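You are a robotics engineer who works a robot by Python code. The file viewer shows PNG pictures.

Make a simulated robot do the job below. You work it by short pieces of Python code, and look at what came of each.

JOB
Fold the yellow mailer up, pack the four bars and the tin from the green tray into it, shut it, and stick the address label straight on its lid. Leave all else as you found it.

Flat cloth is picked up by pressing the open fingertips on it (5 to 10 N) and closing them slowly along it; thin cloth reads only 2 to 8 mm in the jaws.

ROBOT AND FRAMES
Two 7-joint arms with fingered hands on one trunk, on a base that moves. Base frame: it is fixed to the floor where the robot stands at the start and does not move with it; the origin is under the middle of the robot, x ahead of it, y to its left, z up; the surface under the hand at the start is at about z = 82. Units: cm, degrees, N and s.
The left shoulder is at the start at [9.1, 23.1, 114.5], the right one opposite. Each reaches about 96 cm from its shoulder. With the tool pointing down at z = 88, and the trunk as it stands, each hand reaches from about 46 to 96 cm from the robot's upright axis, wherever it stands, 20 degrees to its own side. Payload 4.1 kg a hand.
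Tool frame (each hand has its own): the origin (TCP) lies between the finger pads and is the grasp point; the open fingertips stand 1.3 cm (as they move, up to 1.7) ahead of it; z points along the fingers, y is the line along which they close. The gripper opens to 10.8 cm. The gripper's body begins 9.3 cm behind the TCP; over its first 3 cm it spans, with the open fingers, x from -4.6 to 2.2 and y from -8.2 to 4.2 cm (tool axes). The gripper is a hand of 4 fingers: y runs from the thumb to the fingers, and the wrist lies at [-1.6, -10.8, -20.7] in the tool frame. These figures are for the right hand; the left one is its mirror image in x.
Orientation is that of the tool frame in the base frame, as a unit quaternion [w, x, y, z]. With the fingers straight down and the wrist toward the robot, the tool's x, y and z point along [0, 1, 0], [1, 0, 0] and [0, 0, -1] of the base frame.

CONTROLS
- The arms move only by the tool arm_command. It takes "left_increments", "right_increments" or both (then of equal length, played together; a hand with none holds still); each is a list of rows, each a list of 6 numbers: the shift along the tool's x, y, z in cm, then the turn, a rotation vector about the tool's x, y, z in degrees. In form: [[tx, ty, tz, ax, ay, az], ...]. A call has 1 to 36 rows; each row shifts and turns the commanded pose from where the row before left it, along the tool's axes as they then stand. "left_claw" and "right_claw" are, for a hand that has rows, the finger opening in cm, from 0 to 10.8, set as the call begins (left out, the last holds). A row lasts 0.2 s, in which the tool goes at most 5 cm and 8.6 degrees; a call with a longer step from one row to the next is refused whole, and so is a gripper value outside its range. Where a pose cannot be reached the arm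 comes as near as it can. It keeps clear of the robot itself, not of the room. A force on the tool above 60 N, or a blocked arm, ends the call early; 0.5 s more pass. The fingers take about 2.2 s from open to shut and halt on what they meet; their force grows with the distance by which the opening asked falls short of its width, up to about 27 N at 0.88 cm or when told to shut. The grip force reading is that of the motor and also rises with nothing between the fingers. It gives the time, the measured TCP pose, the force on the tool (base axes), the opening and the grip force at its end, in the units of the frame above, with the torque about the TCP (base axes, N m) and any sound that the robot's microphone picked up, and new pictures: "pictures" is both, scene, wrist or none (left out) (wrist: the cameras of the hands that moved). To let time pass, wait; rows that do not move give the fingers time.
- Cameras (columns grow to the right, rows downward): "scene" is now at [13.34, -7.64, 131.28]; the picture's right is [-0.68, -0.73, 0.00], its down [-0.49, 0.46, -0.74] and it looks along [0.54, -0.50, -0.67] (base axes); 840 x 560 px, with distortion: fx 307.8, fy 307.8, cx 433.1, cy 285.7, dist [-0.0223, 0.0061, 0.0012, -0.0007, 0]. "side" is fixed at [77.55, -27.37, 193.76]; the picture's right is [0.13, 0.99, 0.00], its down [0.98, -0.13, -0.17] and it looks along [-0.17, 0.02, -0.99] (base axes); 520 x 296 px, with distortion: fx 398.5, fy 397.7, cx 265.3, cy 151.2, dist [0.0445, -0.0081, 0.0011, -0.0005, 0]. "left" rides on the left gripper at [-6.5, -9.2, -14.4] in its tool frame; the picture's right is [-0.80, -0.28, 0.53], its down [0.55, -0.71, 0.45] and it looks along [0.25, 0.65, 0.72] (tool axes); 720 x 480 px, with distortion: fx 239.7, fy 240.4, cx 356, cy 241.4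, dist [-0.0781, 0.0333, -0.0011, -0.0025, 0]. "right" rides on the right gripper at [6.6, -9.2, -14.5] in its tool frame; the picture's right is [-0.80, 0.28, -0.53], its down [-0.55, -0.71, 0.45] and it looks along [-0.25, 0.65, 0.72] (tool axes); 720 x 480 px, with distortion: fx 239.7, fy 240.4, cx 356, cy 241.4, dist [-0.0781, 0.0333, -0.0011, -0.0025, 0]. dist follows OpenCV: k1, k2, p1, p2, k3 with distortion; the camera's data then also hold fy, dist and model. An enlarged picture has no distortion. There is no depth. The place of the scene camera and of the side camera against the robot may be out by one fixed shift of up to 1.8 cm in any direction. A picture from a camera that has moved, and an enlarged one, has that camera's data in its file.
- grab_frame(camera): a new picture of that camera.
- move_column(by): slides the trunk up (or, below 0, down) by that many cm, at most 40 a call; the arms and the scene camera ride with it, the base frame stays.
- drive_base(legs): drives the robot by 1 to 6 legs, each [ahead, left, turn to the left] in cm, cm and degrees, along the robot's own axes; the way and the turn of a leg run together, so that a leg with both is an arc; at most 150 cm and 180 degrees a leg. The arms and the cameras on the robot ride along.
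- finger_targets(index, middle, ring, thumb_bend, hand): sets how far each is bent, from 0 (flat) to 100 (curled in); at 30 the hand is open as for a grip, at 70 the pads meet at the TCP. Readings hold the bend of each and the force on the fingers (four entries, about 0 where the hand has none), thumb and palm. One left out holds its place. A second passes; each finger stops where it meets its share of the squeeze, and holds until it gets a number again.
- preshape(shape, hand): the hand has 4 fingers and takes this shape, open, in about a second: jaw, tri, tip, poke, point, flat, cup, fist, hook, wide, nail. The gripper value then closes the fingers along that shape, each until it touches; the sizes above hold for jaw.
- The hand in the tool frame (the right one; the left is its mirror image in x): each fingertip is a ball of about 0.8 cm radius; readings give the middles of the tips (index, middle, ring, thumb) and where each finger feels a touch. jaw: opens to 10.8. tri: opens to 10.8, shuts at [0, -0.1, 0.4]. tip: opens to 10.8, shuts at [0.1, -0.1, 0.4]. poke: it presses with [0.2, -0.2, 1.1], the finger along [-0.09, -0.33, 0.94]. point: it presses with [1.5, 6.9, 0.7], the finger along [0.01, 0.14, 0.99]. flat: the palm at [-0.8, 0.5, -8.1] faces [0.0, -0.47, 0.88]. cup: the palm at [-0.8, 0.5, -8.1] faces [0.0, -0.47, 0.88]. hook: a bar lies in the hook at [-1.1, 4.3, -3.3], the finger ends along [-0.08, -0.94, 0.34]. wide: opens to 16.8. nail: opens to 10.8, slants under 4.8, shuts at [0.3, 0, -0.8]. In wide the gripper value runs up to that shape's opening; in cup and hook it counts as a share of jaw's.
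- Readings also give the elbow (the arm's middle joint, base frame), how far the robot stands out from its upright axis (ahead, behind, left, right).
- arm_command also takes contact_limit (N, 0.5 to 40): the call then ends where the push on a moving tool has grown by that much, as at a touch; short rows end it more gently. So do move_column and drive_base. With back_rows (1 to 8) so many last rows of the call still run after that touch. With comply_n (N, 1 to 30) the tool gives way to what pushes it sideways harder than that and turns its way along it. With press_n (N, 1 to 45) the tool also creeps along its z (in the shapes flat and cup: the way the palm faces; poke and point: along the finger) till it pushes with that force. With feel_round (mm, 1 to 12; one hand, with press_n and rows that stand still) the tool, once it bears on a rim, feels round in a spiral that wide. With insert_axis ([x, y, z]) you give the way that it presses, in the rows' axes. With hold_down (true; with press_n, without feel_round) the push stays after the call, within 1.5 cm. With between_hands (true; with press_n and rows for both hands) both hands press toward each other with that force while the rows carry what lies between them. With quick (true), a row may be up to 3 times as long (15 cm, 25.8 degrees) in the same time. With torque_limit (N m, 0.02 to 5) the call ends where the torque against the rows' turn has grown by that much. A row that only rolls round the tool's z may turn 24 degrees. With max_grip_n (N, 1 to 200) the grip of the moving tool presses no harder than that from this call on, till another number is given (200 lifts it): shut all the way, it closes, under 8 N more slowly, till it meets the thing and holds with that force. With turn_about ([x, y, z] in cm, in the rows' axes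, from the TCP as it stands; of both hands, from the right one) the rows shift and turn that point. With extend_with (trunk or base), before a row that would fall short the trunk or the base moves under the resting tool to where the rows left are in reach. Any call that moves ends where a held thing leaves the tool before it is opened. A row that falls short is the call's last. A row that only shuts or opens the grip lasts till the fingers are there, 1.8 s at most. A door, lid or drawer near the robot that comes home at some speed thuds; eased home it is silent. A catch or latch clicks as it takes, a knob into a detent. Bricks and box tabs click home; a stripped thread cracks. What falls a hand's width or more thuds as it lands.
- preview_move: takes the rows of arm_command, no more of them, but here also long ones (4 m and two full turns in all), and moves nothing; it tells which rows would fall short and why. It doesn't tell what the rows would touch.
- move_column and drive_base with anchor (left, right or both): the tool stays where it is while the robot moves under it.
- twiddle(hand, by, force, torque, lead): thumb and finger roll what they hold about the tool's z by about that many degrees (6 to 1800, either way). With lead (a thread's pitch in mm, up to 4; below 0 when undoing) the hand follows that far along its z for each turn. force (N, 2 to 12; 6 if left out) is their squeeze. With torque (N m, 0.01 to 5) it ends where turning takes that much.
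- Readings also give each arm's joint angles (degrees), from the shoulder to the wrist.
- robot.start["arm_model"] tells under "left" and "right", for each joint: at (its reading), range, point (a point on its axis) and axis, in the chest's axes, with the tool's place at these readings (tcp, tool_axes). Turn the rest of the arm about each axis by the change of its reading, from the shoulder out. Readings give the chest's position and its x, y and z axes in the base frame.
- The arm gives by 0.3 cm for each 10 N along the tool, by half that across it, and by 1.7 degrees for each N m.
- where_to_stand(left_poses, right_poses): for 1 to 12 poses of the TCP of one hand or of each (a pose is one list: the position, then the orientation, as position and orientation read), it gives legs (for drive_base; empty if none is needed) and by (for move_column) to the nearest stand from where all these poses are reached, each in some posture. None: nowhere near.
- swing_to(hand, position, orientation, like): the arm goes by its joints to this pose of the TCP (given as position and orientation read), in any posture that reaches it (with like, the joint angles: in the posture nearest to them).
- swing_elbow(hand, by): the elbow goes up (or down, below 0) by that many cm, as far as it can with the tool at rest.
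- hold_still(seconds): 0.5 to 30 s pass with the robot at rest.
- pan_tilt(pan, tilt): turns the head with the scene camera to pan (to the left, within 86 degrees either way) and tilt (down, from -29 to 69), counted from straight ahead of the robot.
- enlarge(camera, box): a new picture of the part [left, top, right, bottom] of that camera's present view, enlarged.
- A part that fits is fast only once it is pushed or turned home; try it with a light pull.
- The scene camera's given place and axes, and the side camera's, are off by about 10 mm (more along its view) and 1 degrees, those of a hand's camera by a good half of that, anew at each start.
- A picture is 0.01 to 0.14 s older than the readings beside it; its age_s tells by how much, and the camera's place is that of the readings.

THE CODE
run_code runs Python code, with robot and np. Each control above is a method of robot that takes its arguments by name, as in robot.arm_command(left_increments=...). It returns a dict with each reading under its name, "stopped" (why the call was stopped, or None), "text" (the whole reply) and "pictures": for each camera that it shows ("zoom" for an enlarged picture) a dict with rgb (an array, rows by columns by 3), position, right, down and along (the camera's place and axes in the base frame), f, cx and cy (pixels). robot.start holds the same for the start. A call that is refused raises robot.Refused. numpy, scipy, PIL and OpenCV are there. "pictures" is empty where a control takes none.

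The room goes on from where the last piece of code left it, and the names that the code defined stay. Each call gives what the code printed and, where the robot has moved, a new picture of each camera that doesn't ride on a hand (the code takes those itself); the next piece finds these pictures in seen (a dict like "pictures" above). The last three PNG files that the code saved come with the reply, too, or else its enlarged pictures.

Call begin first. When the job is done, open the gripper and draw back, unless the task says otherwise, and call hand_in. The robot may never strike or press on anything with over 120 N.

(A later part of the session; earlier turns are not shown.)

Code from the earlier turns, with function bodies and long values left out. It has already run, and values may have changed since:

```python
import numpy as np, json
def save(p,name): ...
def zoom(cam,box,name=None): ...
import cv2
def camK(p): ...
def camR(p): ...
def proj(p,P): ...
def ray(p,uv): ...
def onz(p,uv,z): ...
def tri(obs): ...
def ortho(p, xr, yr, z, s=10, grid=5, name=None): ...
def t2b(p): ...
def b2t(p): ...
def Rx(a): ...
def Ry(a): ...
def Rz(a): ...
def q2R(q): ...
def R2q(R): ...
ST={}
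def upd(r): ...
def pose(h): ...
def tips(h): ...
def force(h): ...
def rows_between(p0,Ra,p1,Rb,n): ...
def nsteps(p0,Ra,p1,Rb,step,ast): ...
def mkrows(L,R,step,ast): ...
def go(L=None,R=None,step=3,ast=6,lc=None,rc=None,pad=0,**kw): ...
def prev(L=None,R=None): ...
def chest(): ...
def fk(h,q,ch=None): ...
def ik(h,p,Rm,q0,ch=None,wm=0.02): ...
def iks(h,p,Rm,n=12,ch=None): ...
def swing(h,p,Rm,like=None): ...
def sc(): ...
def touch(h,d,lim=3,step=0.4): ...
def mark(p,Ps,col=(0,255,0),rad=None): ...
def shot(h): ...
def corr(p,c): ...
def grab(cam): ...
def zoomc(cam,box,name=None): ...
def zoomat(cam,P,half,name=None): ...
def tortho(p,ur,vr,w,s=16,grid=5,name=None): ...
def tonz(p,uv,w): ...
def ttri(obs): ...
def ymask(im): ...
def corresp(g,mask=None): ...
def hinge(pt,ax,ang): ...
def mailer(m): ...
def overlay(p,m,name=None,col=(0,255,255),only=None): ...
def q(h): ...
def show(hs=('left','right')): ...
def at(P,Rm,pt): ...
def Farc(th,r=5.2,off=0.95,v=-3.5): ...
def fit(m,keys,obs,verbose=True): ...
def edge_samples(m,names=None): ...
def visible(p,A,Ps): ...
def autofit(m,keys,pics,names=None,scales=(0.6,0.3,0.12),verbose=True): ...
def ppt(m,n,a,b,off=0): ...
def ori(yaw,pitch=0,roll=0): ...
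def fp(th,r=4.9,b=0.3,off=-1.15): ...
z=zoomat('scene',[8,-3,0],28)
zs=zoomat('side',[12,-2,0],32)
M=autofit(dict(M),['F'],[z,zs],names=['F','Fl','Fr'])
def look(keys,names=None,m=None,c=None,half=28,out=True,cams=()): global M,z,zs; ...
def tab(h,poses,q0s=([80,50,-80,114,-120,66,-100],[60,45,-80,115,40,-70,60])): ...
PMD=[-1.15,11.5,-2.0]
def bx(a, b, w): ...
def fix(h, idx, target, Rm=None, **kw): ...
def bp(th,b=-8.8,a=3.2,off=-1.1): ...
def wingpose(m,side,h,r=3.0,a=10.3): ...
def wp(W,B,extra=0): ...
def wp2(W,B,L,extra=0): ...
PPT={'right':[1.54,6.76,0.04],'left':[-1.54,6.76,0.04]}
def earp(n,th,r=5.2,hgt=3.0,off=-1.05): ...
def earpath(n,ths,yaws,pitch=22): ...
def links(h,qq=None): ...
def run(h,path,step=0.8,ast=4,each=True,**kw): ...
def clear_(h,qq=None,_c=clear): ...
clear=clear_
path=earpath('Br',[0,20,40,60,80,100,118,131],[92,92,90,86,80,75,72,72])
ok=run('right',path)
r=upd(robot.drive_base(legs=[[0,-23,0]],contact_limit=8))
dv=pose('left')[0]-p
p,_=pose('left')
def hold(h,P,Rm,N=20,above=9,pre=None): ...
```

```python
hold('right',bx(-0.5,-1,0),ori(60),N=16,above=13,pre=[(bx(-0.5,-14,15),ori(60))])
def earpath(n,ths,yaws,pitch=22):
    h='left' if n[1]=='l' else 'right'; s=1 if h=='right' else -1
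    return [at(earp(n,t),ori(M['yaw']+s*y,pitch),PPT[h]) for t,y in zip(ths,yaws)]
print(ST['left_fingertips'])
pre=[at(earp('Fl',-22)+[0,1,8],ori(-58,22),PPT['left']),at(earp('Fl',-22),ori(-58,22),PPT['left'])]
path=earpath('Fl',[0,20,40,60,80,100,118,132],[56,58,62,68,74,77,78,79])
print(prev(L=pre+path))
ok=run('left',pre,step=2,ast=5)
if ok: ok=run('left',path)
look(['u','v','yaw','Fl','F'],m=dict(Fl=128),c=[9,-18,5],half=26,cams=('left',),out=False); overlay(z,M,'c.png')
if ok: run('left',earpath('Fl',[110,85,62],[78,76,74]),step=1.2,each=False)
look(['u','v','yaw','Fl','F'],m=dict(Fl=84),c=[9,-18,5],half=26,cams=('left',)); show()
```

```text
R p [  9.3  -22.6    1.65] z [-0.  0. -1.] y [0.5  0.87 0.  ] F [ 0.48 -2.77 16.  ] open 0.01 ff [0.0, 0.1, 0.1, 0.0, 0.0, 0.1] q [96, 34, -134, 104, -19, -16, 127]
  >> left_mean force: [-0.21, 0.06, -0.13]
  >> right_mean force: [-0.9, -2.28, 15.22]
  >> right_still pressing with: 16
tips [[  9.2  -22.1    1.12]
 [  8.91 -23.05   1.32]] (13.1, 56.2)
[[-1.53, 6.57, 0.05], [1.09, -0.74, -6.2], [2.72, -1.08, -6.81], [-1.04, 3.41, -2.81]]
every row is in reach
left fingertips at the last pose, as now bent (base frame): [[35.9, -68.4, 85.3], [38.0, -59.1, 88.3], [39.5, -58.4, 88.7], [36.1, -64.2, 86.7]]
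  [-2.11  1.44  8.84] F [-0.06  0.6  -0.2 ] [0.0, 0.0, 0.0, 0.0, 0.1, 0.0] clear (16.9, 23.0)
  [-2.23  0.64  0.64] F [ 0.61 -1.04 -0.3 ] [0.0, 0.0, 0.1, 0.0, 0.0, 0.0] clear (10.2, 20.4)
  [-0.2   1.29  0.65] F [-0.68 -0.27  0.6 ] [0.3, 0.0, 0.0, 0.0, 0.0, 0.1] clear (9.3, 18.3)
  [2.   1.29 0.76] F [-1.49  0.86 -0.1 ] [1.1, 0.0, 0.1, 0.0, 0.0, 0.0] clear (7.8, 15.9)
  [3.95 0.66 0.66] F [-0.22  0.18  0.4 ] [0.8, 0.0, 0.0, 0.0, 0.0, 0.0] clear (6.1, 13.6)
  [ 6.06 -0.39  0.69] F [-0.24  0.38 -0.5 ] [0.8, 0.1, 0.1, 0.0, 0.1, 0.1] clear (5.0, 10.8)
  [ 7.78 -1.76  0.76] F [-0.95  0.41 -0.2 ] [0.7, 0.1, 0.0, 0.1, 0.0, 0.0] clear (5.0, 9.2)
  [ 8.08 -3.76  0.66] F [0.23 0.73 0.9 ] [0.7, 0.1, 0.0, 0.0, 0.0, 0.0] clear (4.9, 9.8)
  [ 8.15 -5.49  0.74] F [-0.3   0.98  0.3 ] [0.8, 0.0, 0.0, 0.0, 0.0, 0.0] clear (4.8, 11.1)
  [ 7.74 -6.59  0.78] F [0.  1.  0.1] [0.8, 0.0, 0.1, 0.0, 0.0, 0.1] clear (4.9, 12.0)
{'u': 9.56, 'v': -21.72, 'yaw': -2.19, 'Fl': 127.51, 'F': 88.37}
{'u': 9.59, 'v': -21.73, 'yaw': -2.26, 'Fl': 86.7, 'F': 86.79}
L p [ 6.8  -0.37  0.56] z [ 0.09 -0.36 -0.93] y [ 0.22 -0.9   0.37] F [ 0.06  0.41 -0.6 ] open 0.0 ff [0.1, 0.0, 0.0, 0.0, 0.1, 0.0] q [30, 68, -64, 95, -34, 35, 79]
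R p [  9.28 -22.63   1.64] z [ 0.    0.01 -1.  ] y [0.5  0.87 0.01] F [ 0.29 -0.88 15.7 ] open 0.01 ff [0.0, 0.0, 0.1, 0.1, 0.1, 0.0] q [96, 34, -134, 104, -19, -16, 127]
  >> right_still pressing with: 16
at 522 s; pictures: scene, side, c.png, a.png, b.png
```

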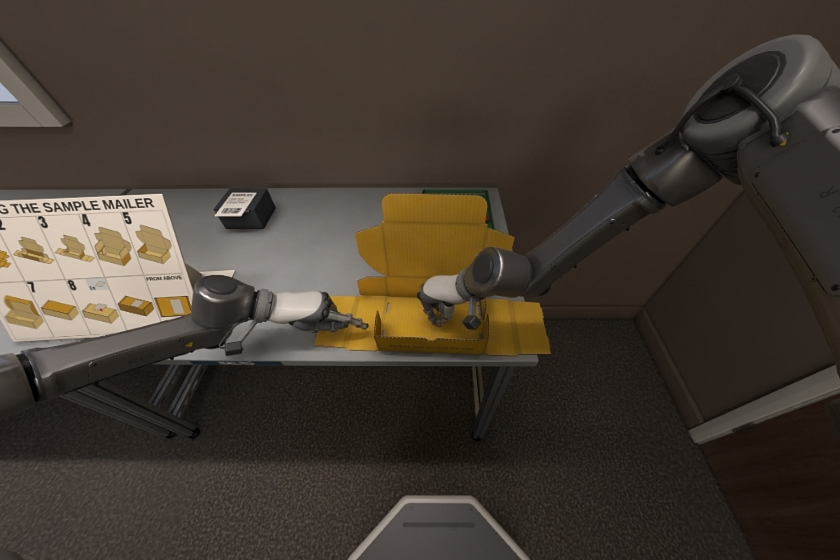

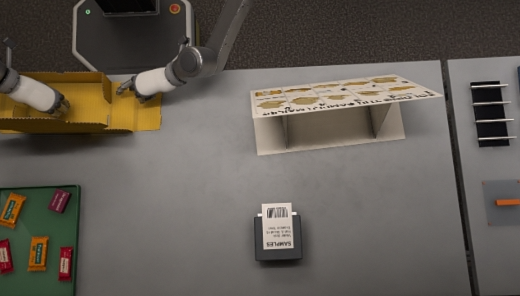

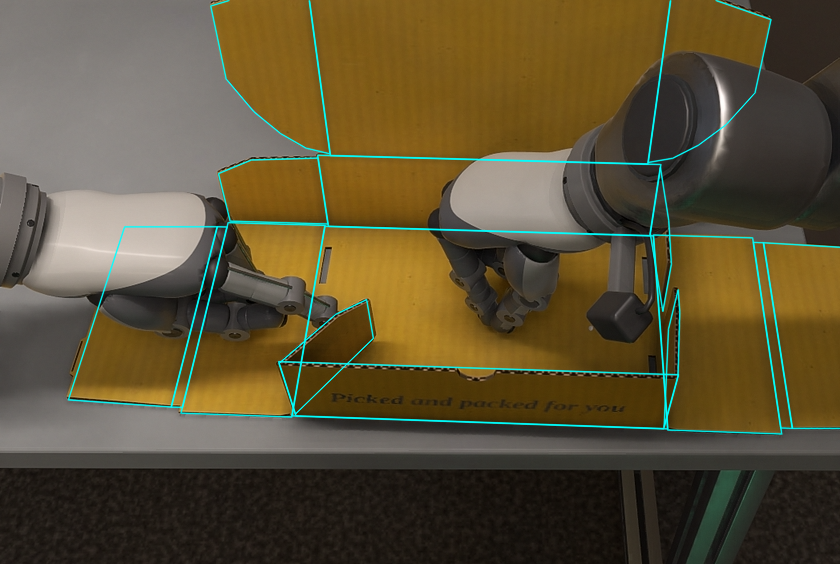

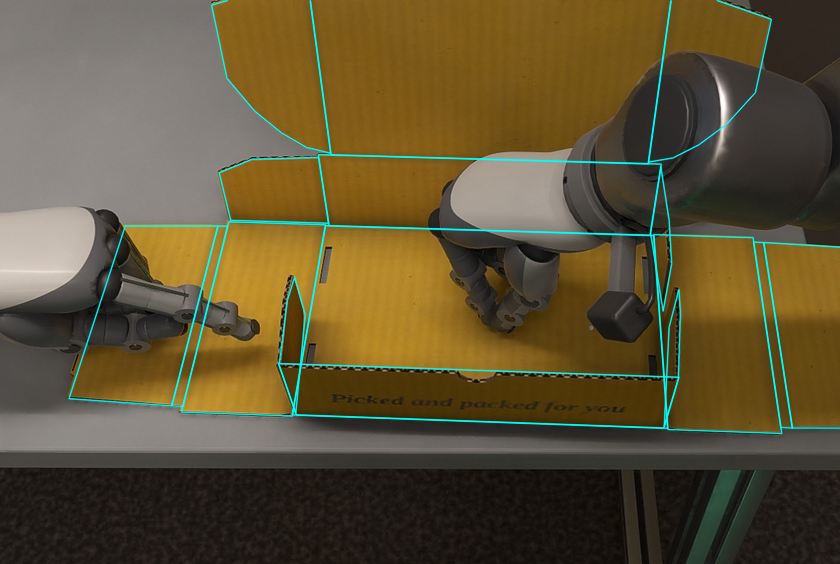

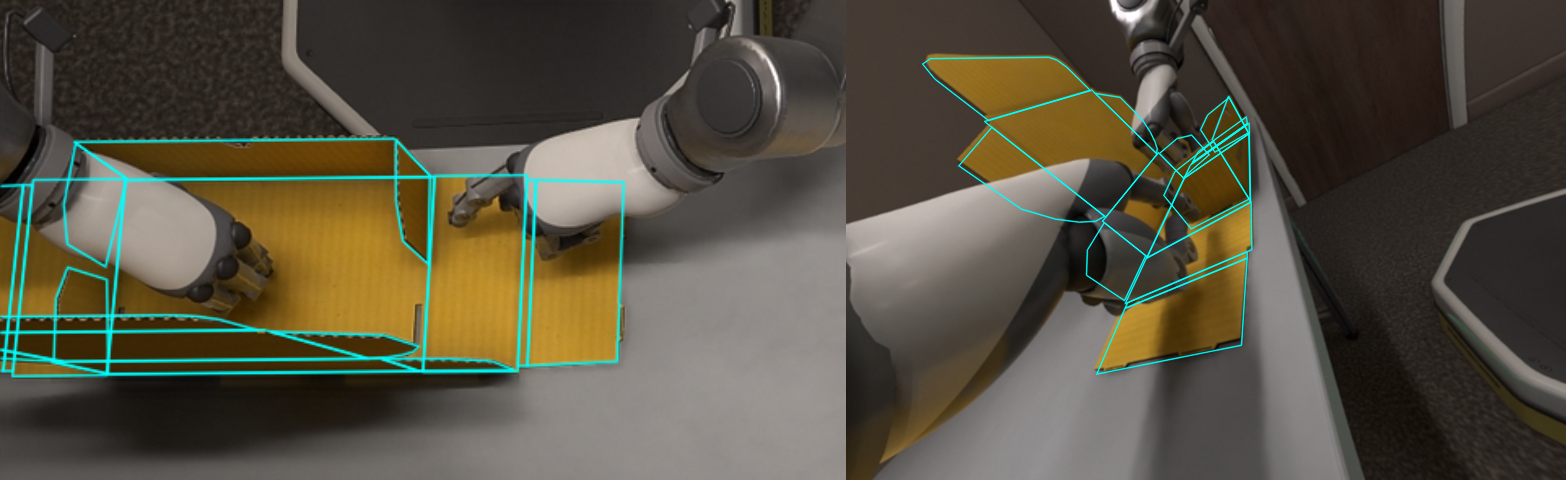

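```python
Rb=ori(M['yaw']-86,18)
pre=[at(bx(-2,20.5,5),ori(-74,15),PPT['left']),at(bx(3,21,5),ori(-78,15),PPT['left']),at(bx(7,21,5),ori(-82,15),PPT['left']),at(bx(11,20,5),Rb,PPT['left']),at(earp('Bl',-22),Rb,PPT['left'])]
path=earpath('Bl',[0,20,40,60,80,100,118,131],[88,88,87,84,80,75,72,72],pitch=20)
print(prev(L=pre+path))
ok=run('left',pre,step=1.5,ast=4)
if ok: ok=run('left',path)
look(['u','v','yaw','Bl','B'],m=dict(Bl=130),c=[9,-18,5],half=26,cams=('left',),out=False); overlay(z,M,'c.png')
if ok: run('left',earpath('Bl',[110,85,62],[74,78,80],pitch=20),step=1.2,each=False)
look(['u','v','yaw','Bl','B'],m=dict(Bl=86),c=[9,-18,5],half=26,cams=('left',)); show()
```

```text
every row is in reach
left fingertips at the last pose, as now bent (base frame): [[41.4, -69.2, 85.3], [42.4, -59.7, 88.6], [43.9, -58.8, 89.0], [41.1, -65.0, 86.9]]
  [8.06 5.43 3.32] F [ 0.91 -0.01  0.3 ] [0.0, 0.1, 0.0, 0.0, 0.0, 0.0] clear (10.0, 6.8)
  [13.65  5.91  3.38] F [-0.77  0.63  0.7 ] [0.1, 0.0, 0.0, 0.0, 0.1, 0.1] clear (10.1, 1.8)
  [18.05  5.56  3.29] F [-1.7  -0.07  0.  ] [0.0, 0.0, 0.0, 0.1, 0.0, 0.0] clear (9.9, -0.1)
HALT
{'u': 9.56, 'v': -21.7, 'yaw': -2.29, 'Bl': 175.25, 'B': 84.67}
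{'u': 9.57, 'v': -21.7, 'yaw': -2.27, 'Bl': 90.49, 'B': 84.71}
L p [18.05  5.56  3.29] z [ 0.03 -0.26 -0.97] y [ 0.13 -0.96  0.26] F [-1.7  -0.07  0.  ] open 0.0 ff [0.0, 0.0, 0.0, 0.1, 0.0, 0.0] q [47, 62, -70, 67, -35, 57, 79]
R p [  9.28 -22.62   1.64] z [ 0.    0.01 -1.  ] y [0.5  0.87 0.01] F [-0.28 -2.24 15.6 ] open 0.01 ff [0.0, 0.1, 0.1, 0.0, 0.0, 0.0] q [96, 34, -134, 104, -19, -16, 127]
  >> right_still pressing with: 16
at 526 s; pictures: scene, side, c.png, a.png, b.png
```

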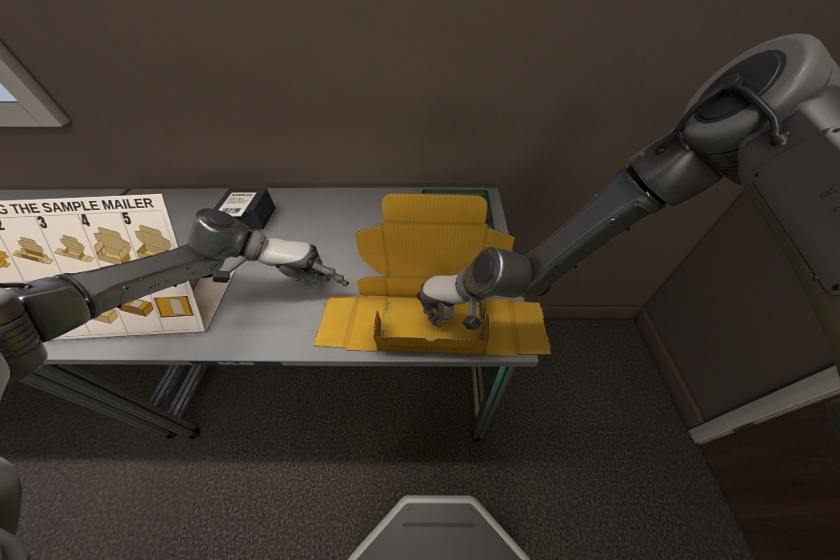

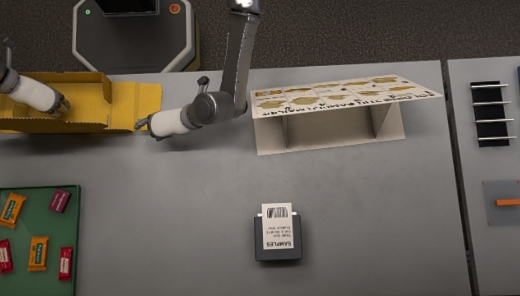

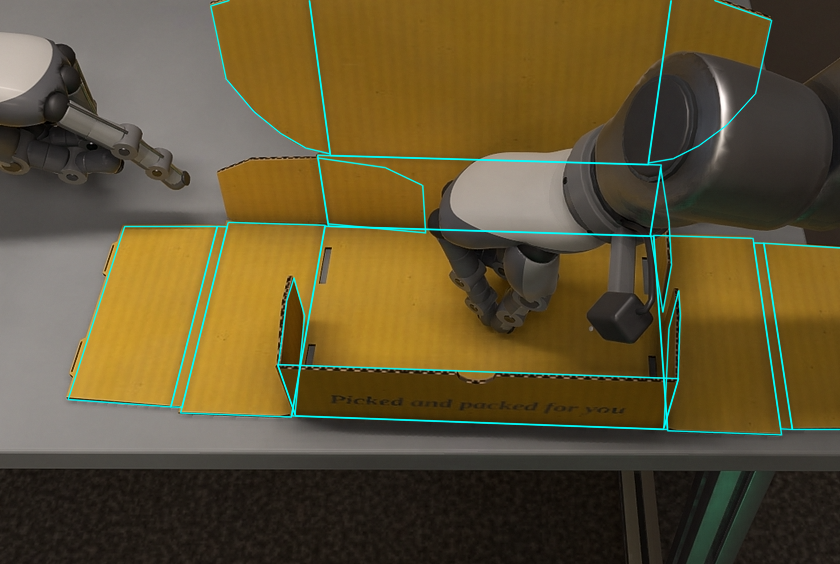

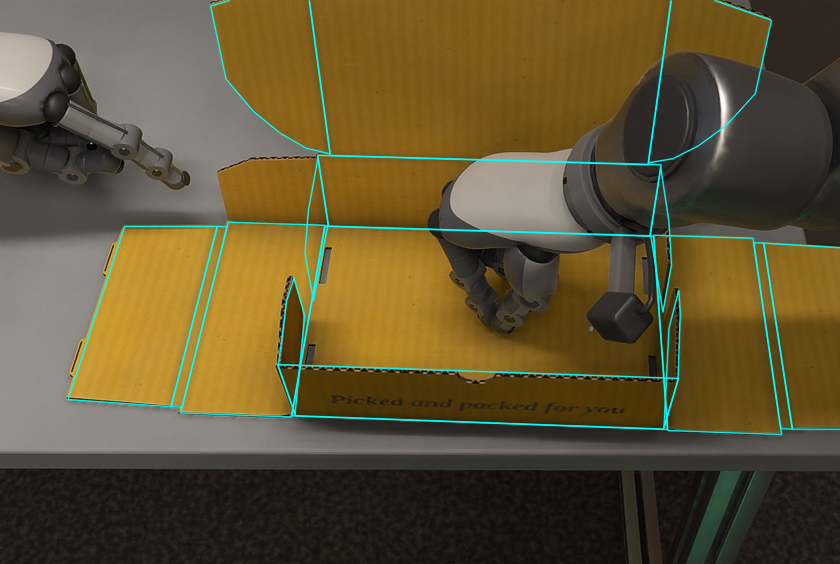

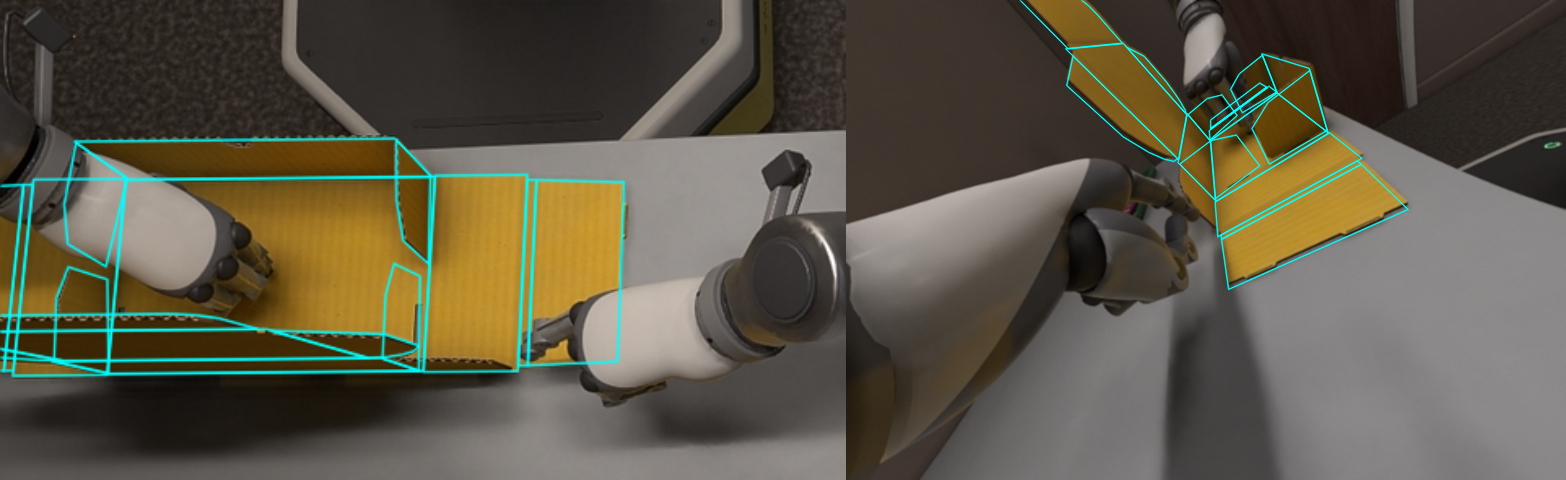

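```python
M['Bl']=0
S_=links('left'); print(S_[17::2])
zz=zoomat('side',[15,28,20],14,'c.png')
pre=[at(bx(7.5,19.6,5.5),ori(-80,15),PPT['left']),at(bx(10.3,19.3,5),ori(-82,15),PPT['left'])]
for w in pre+[at(earp('Bl',-22),ori(-86,18),PPT['left'])]:
    qq,e=ik('left',w[0],w[1],np.array(ST['left_joint angles'],float),wm=0.0001); print(qq.round(0),clear('left',qq))
```

```text
[[15.45 25.44 15.41  4.5 ]
 [15.8  24.69 16.42  5.5 ]
 [16.5  23.2  18.44  5.5 ]
 [17.19 21.71 20.46  5.5 ]
 [17.31 20.85 19.79  5.  ]
 [17.54 19.13 18.44  5.  ]
 [17.78 17.41 17.1   5.  ]]
[ 48.  62. -70.  70. -36.  53.  83.] (10.4, 1.3)
[ 51.  56. -71.  60. -35.  59.  80.] (9.9, 2.1)
[ 57.  53. -86.  57. -20.  57.  69.] (7.0, 5.0)
at 526 s; pictures: c.png
```

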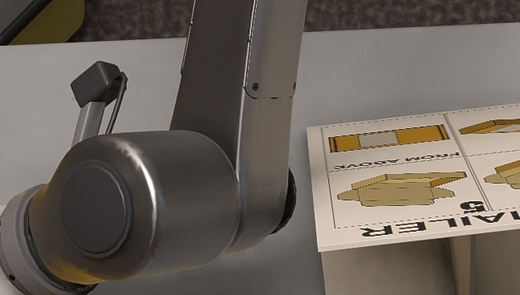

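```python
pre=[at(bx(7.2,19.6,5.5),ori(-80,15),PPT['left']),at(bx(10.3,19.2,5),ori(-82,15),PPT['left']),at(earp('Bl',-22),ori(-86,18),PPT['left'])]
path=earpath('Bl',[0,20,40,60,80,100,118,131],[86,86,85,83,80,75,72,72],pitch=19)
ok=run('left',pre,step=1.0,ast=3)
if ok: ok=run('left',path)
if ok:
    look(['u','v','yaw','Bl','B'],m=dict(Bl=130),c=[9,-18,5],half=26,cams=('left',),out=False); overlay(z,M,'c.png')
    run('left',earpath('Bl',[110,85,65],[72,74,74],pitch=19),step=1.2,each=False)
    look(['u','v','yaw','Bl','B'],m=dict(Bl=86),c=[9,-18,5],half=26,cams=('left',)); show()
```

```text
[17.83  4.39  3.69] F [-0.35 -0.54  0.6 ] [0.0, 0.0, 0.0, 0.1, 0.0, 0.1] clear (10.3, 1.3)
  [21.36  3.67  3.42] F [-0.6  -0.06  0.8 ] [0.1, 0.0, 0.1, 0.1, 0.1, 0.0] clear (10.1, 2.1)
  [21.34  0.32  1.01] F [-0.16 -0.42 -0.3 ] [0.0, 0.0, 0.0, 0.0, 0.1, 0.0] clear (7.0, 4.6)
  [20.28  0.8   1.21] F [ 0.21 -0.08  0.4 ] [0.1, 0.0, 0.1, 0.0, 0.0, 0.0] clear (6.4, 3.8)
  [18.02  1.08  0.89] F [ 0.42 -0.16  0.5 ] [0.7, 0.1, 0.1, 0.0, 0.0, 0.1] clear (6.4, 3.7)
  [16.54  0.54  1.13] F [ 2.08  0.31 -0.5 ] [1.2, 0.0, 0.0, 0.1, 0.0, 0.1] clear (6.5, 4.1)
  [14.46 -0.5   1.02] F [ 0.02  0.81 -0.8 ] [1.0, 0.0, 0.0, 0.1, 0.0, 0.0] clear (6.2, 5.2)
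  [13.16 -2.08  1.11] F [0.33 0.74 0.6 ] [0.6, 0.1, 0.0, 0.0, 0.0, 0.0] clear (6.2, 6.9)
  [12.31 -3.81  0.78] F [ 0.05  0.51 -0.1 ] [0.9, 0.0, 0.0, 0.0, 0.1, 0.0] clear (6.3, 9.2)
  [12.06 -5.31  1.26] F [-0.76  1.53 -1.1 ] [0.7, 0.0, 0.0, 0.0, 0.0, 0.0] clear (6.4, 10.8)
  [12.46 -6.69  0.97] F [-0.85  1.42  1.  ] [1.1, 0.1, 0.1, 0.1, 0.0, 0.0] clear (6.1, 11.9)
{'u': 9.57, 'v': -21.7, 'yaw': -2.13, 'Bl': 133.68, 'B': 85.48}
{'u': 9.62, 'v': -21.71, 'yaw': -2.32, 'Bl': 86.37, 'B': 84.88}
L p [13.16 -0.72  0.98] z [ 0.07 -0.32 -0.95] y [ 0.22 -0.92  0.32] F [ 0.27 -0.68  0.4 ] open 10.36 ff [0.0, 0.1, 0.1, 0.0, 0.0, 0.0] q [39, 63, -68, 84, -36, 40, 84]
R p [  9.28 -22.61   1.64] z [ 0.    0.01 -1.  ] y [0.5  0.87 0.01] F [ 0.74 -1.33 16.3 ] open 0.01 ff [0.0, 0.0, 0.0, 0.0, 0.0, 0.0] q [96, 34, -134, 104, -19, -16, 127]
  >> right_still pressing with: 16
at 542 s; pictures: scene, side, c.png, a.png, b.png
```

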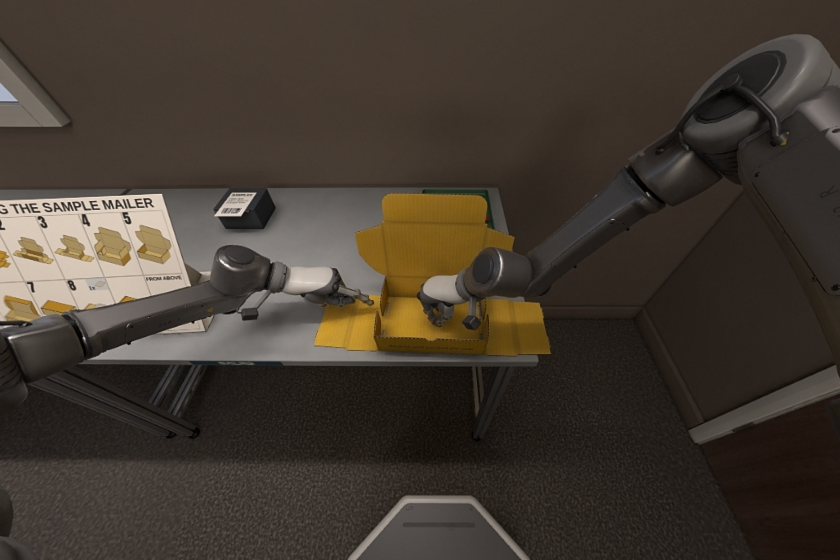

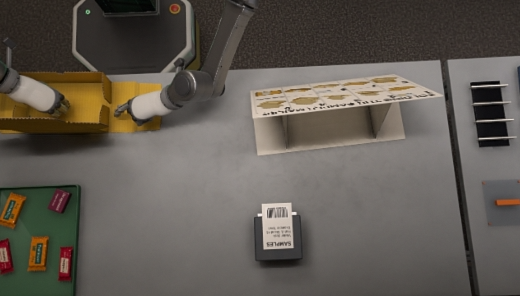

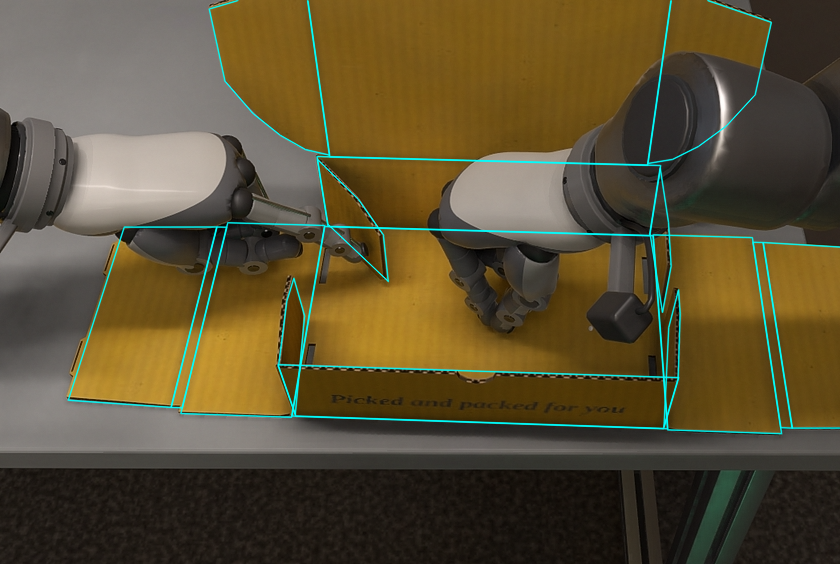

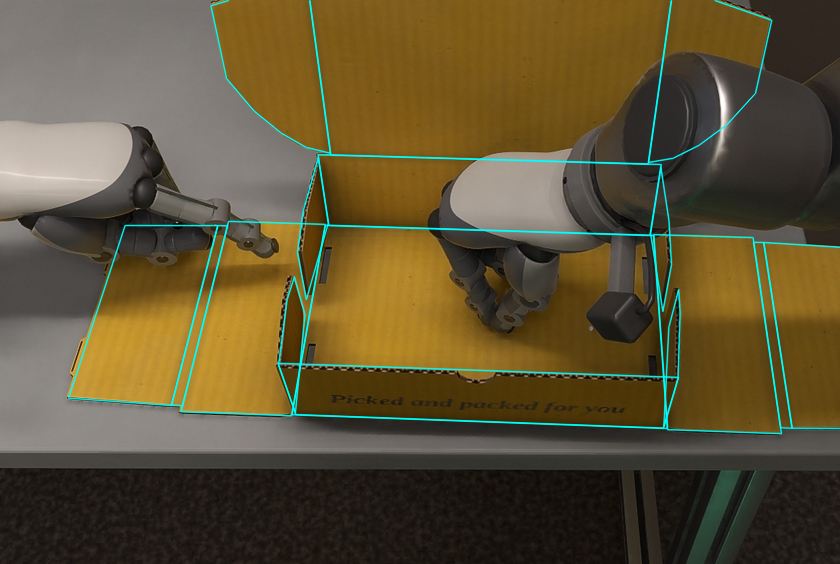

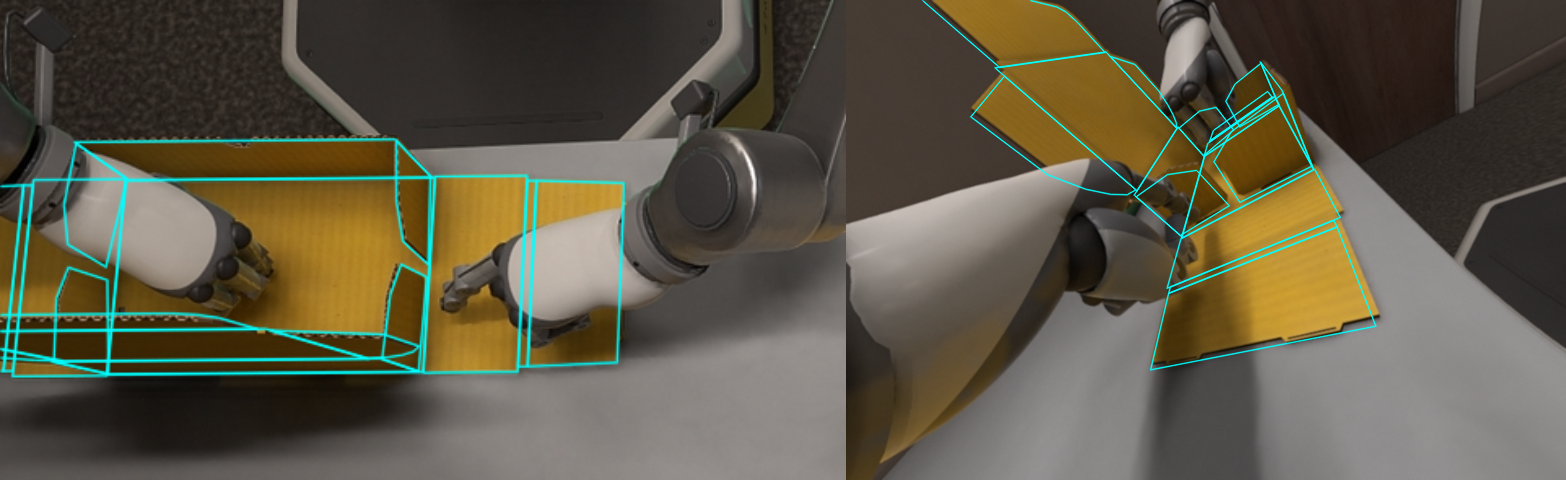

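```python
p,_=pose('right'); go(R=(p+[0,0,0.8],None),step=0.2); go(R=[(p+[-1,0,12],None),(p+[-1,-25,14],ori(75,5))],step=2.5)
upd(robot.preshape(shape='flat',hand='right'))
p,_=pose('left'); go(L=[(p+[-4,0,6],ori(-70,10)),(p+[-5,-2,14],ori(-62,0))],step=2); print(clear('left'))
upd(robot.preshape(shape='tip',hand='left')); go(L=(None,None),lc=0,pad=4)
look(['u','v','yaw','B','F'],c=[9,-22,5],half=28,out=False)
hold('left',bx(-0.5,5,0),ori(-62),N=20,above=13)
def sp(side,S,PI,d=4.3,a=-1.0,off=-1.1):
    s=1 if side=='l' else -1
    m=dict(M); m['S'+side]=S; m['P'+side]=PI; m['I'+side]=PI
    return ppt(m,'I'+side,a,s*(19.15+d),off)
Y=M['yaw']+88
pre=[at(bx(-1,-29,6),ori(Y,12),PMD),at(bx(-1,-28.5,-2.4),ori(Y,14),PMD),at(bx(-1,-23.6,-2.4),ori(Y,14),PMD)]
SEQ=[(8,3,14),(20,7,14),(35,9,12),(50,10,10),(65,11,8),(80,12,5),(90,14,3),(91,25,0),(91,37,-4),(91,48,-8)]
path=[at(sp('r',S,PI),ori(Y,pt),PMD) for S,PI,pt in SEQ]
print(prev(R=pre+path))
ok=run('right',pre,step=1.5,contact_limit=5); print(tips('right'))
look(['u','v','yaw'],c=[9,-28,4],half=28,cams=('right',))
```

```text
(26.4, 18.6)
{'u': 9.65, 'v': -21.69, 'yaw': -2.22, 'B': 84.69, 'F': 86.14}
L p [  9.46 -16.65   1.59] z [-0.  0. -1.] y [ 0.47 -0.88 -0.  ] F [-0.8   2.94 19.8 ] open 0.0 ff [0.0, 0.0, 0.0, 0.0, 0.1, 0.0] q [94, 44, -134, 102, -47, -7, 145]
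  >> left_mean force: [-1.24, 3.37, 17.98]
  >> left_still pressing with: 20
  >> right_mean force: [-0.06, 0.35, -0.04]
tips [[  9.34 -17.01   1.13]
 [  9.13 -16.2    1.36]] (13.0, 23.9)
every row is in reach
right fingertips at the last pose, as now bent (base frame): [[33.0, -84.2, 90.8], [35.5, -83.5, 90.2], [37.7, -84.9, 90.8], [32.0, -89.0, 92.0]]
  [  5.64 -61.34   1.63] F [ 0.61 -0.04 -0.1 ] [0.0, 0.0, 0.0, 0.1, 0.0, 0.0] clear (27.7, 97.3)
  [  5.61 -60.74  -7.07] F [-0.33  0.27  0.8 ] [0.0, 0.1, 0.0, 0.1, 0.1, 0.0] clear (24.2, 96.3)
  [  5.79 -55.86  -7.05] F [0.24 0.63 0.8 ] [0.0, 0.2, 0.1, 0.1, 0.0, 0.1] clear (19.3, 92.6)
[[  5.17 -46.45  -2.  ]
 [  7.81 -45.34  -2.19]
 [ 10.02 -46.65  -1.96]
 [  4.71 -51.44  -2.8 ]]
{'u': 9.68, 'v': -21.76, 'yaw': -2.21}
at 580 s; pictures: scene, side, a.png, b.png
```

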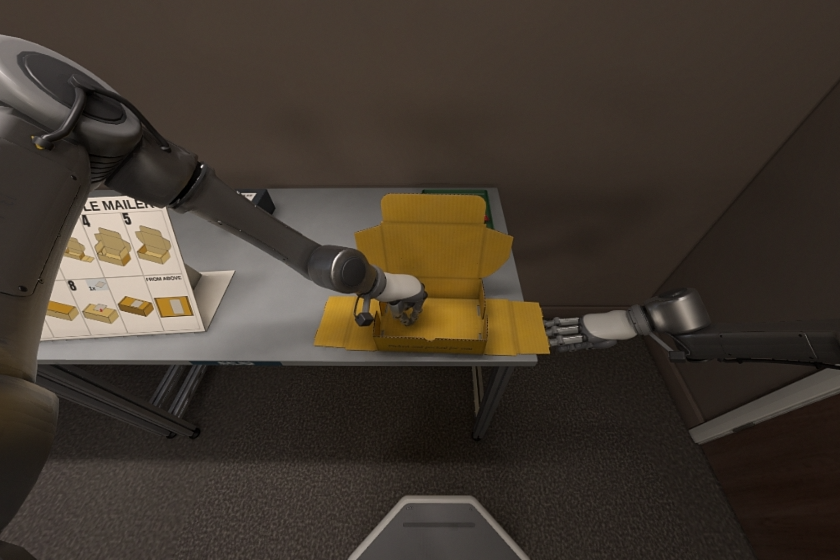

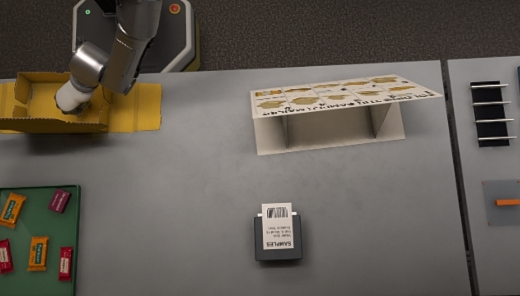

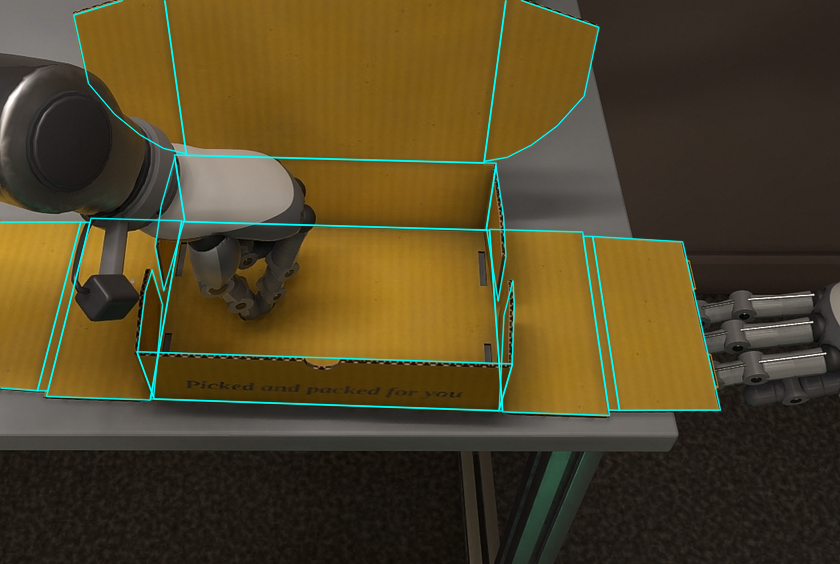

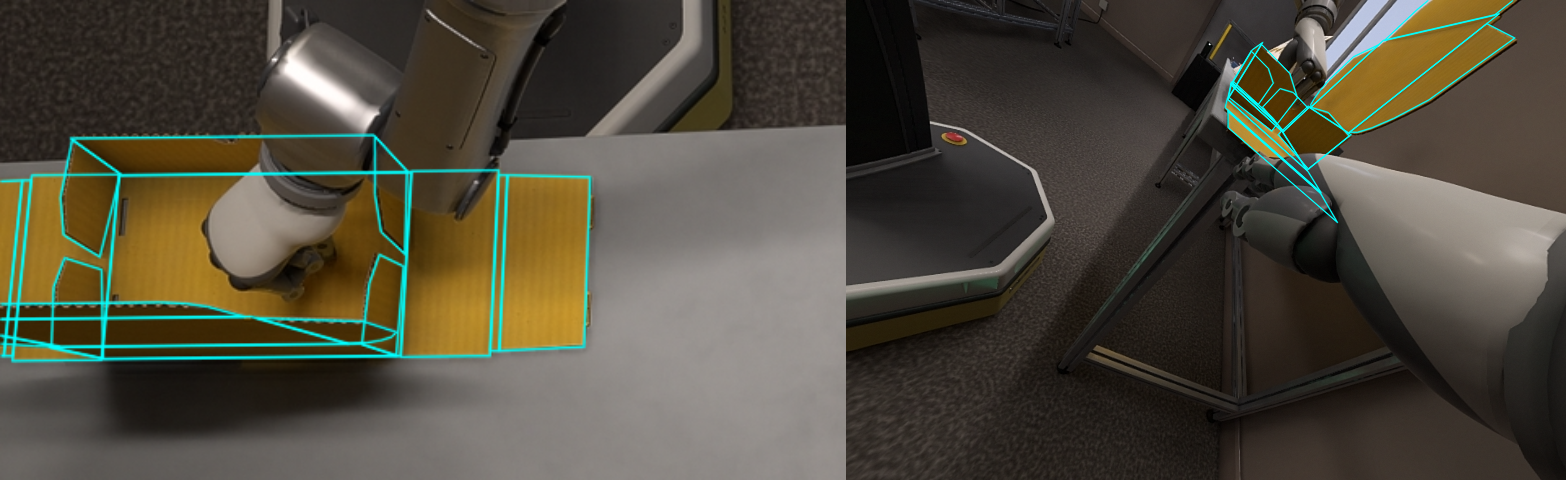

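```python
ok=run('right',path[:7],step=0.8)
look(['u','v','yaw','Sr','Pr','Ir'],m=dict(Sr=86,Pr=12,Ir=12),c=[9,-28,6],half=26,cams=('right','left')); show()
```

```text
[  5.82 -55.62  -3.56] F [ 0.1   0.01 -1.1 ] [0.0, 0.6, 0.0, 0.0, 0.0, 0.0] clear (20.5, 92.6)
  [  5.88 -55.08  -0.31] F [ 1.  -0.  -0.5] [0.1, 1.0, 0.1, 0.1, 0.1, 0.1] clear (21.4, 92.0)
  [  5.78 -53.59   3.05] F [ 0.21 -1.08 -0.1 ] [0.0, 1.0, 0.1, 0.0, 0.0, 0.0] clear (22.1, 90.3)
  [  5.98 -51.33   5.74] F [-0.08 -1.21  1.2 ] [0.1, 1.1, 0.0, 0.2, 0.0, 0.0] clear (22.4, 87.8)
  [  6.09 -48.51   7.86] F [ 0.54 -1.35  0.1 ] [0.0, 1.0, 0.0, 0.0, 0.1, 0.1] clear (22.3, 84.6)
  [  6.22 -45.45   9.12] F [ 0.84 -1.32 -0.4 ] [0.0, 0.9, 0.0, 0.1, 0.0, 0.0] clear (22.1, 80.9)
  [  6.15 -43.29   9.62] F [ 0.64 -1.34  0.8 ] [0.0, 1.3, 0.1, 0.0, 0.0, 0.0] clear (21.7, 78.2)
{'u': 9.64, 'v': -21.76, 'yaw': -2.2, 'Sr': 93.41, 'Pr': 11.85, 'Ir': 6.34}
L p [  9.42 -16.74   1.59] z [ 0.  0. -1.] y [ 0.47 -0.88  0.  ] F [-0.36  2.58 20.9 ] open 0.0 ff [0.0, 0.0, 0.0, 0.0, 0.1, 0.1] q [94, 44, -134, 102, -47, -7, 145]
R p [  6.15 -43.29   9.62] z [ 0.    0.05 -1.  ] y [0.07 1.   0.05] F [ 0.64 -1.34  0.8 ] open 10.37 ff [0.0, 1.3, 0.1, 0.0, 0.0, 0.0] q [89, 72, -124, 110, -24, 23, 86]
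  >> left_still pressing with: 20
  >> right_touch: [-, [-0.71, 12.4, -1.83], -, -]
at 590 s; pictures: scene, side, a.png
```

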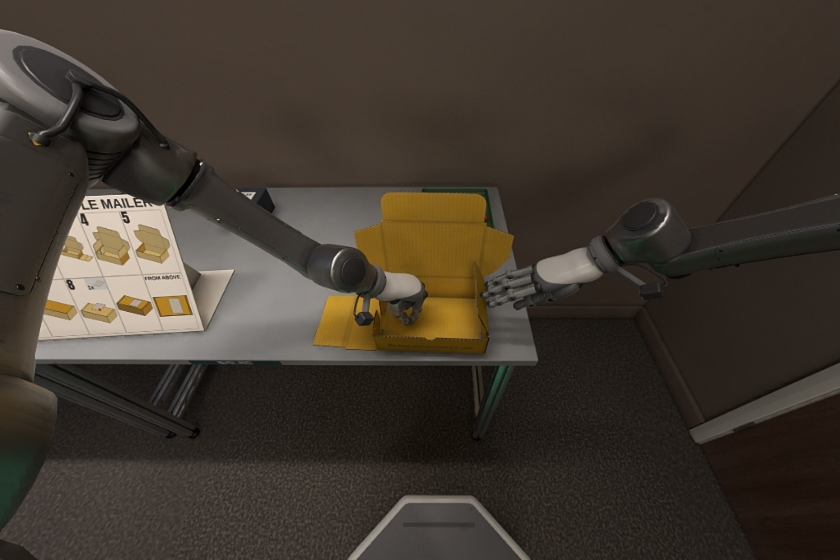

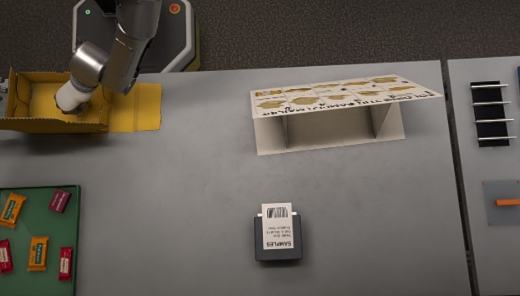

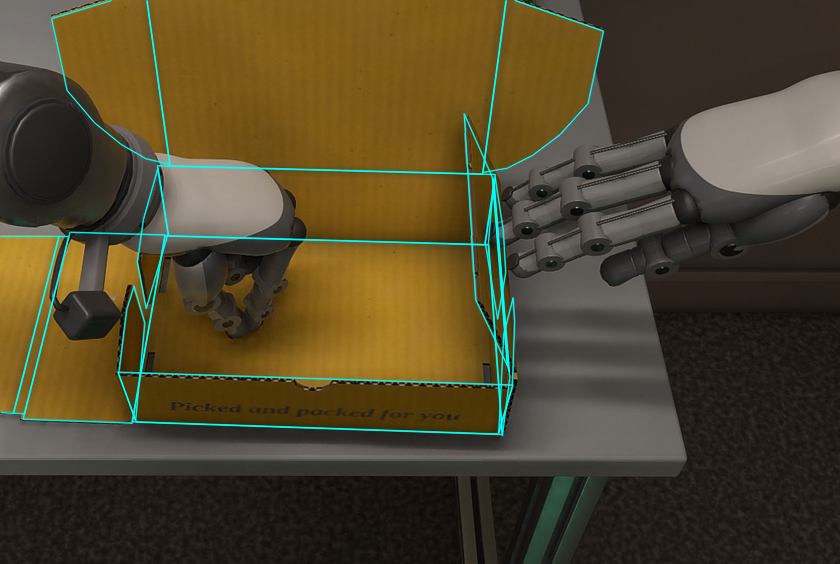

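```python
def look(keys,names=None,m=None,c=None,half=28,out=True,cams=()):
    global z,zs,M,hc
    m=dict(M,**(m or {}))
    c=c if c is not None else [m['u'],m['v'],3]
    z=zoomat('scene',c,half); zs=zoomat('side',c,half+4)
    hc=[grab(k) for k in cams]; pics=[z,zs]+hc
    if keys: m=autofit(m,keys,pics,names=names)
    M=m
    if out:
        overlay(z,M,'a.png')
        ims=[overlay(p,M) for p in hc]
        if len(ims)<2: ims=[cv2.resize(overlay(zs,M),None,fx=480/zs['rgb'].shape[0],fy=480/zs['rgb'].shape[0])]+ims
        save(np.hstack(ims),'b.png')
ok=run('right',path[7:],step=0.6)
look(['u','v','yaw','Sr','Pr','Ir'],m=dict(Sr=90,Pr=48,Ir=48),c=[9,-28,6],half=22,cams=('right','left')); save(z,'c.png'); show()
```

```text
[  6.37 -41.5    9.32] F [-0.66 -1.47  1.6 ] [0.1, 2.5, 0.0, 0.0, 0.0, 0.0] clear (21.3, 75.8)
  [  6.38 -40.27   8.56] F [-0.02  0.2   0.7 ] [0.0, 1.3, 0.0, 0.0, 0.0, 0.1] clear (20.7, 73.3)
  [  6.27 -39.71   7.62] F [1.22 1.83 2.  ] [0.0, 2.1, 0.1, 0.0, 0.0, 0.0] clear (20.2, 71.5)
{'u': 9.61, 'v': -21.76, 'yaw': -2.23, 'Sr': 88.92, 'Pr': 46.64, 'Ir': 38.81}
L p [  9.42 -16.74   1.59] z [ 0. -0. -1.] y [ 0.47 -0.88  0.  ] F [-0.49  1.86 20.3 ] open 0.0 ff [0.0, 0.0, 0.0, 0.1, 0.1, 0.0] q [94, 44, -134, 102, -47, -7, 145]
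R p [  6.27 -39.71   7.62] z [-0.01 -0.13 -0.99] y [ 0.08  0.99 -0.13] F [1.22 1.83 2.  ] open 10.37 ff [0.0, 2.1, 0.1, 0.0, 0.0, 0.0] q [100, 58, -136, 109, -27, 15, 100]
  >> left_still pressing with: 20
  >> right_touch: [-, [-1.23, 12.12, -2.23], -, -]
at 595 s; pictures: scene, side, a.png, b.png, c.png
```

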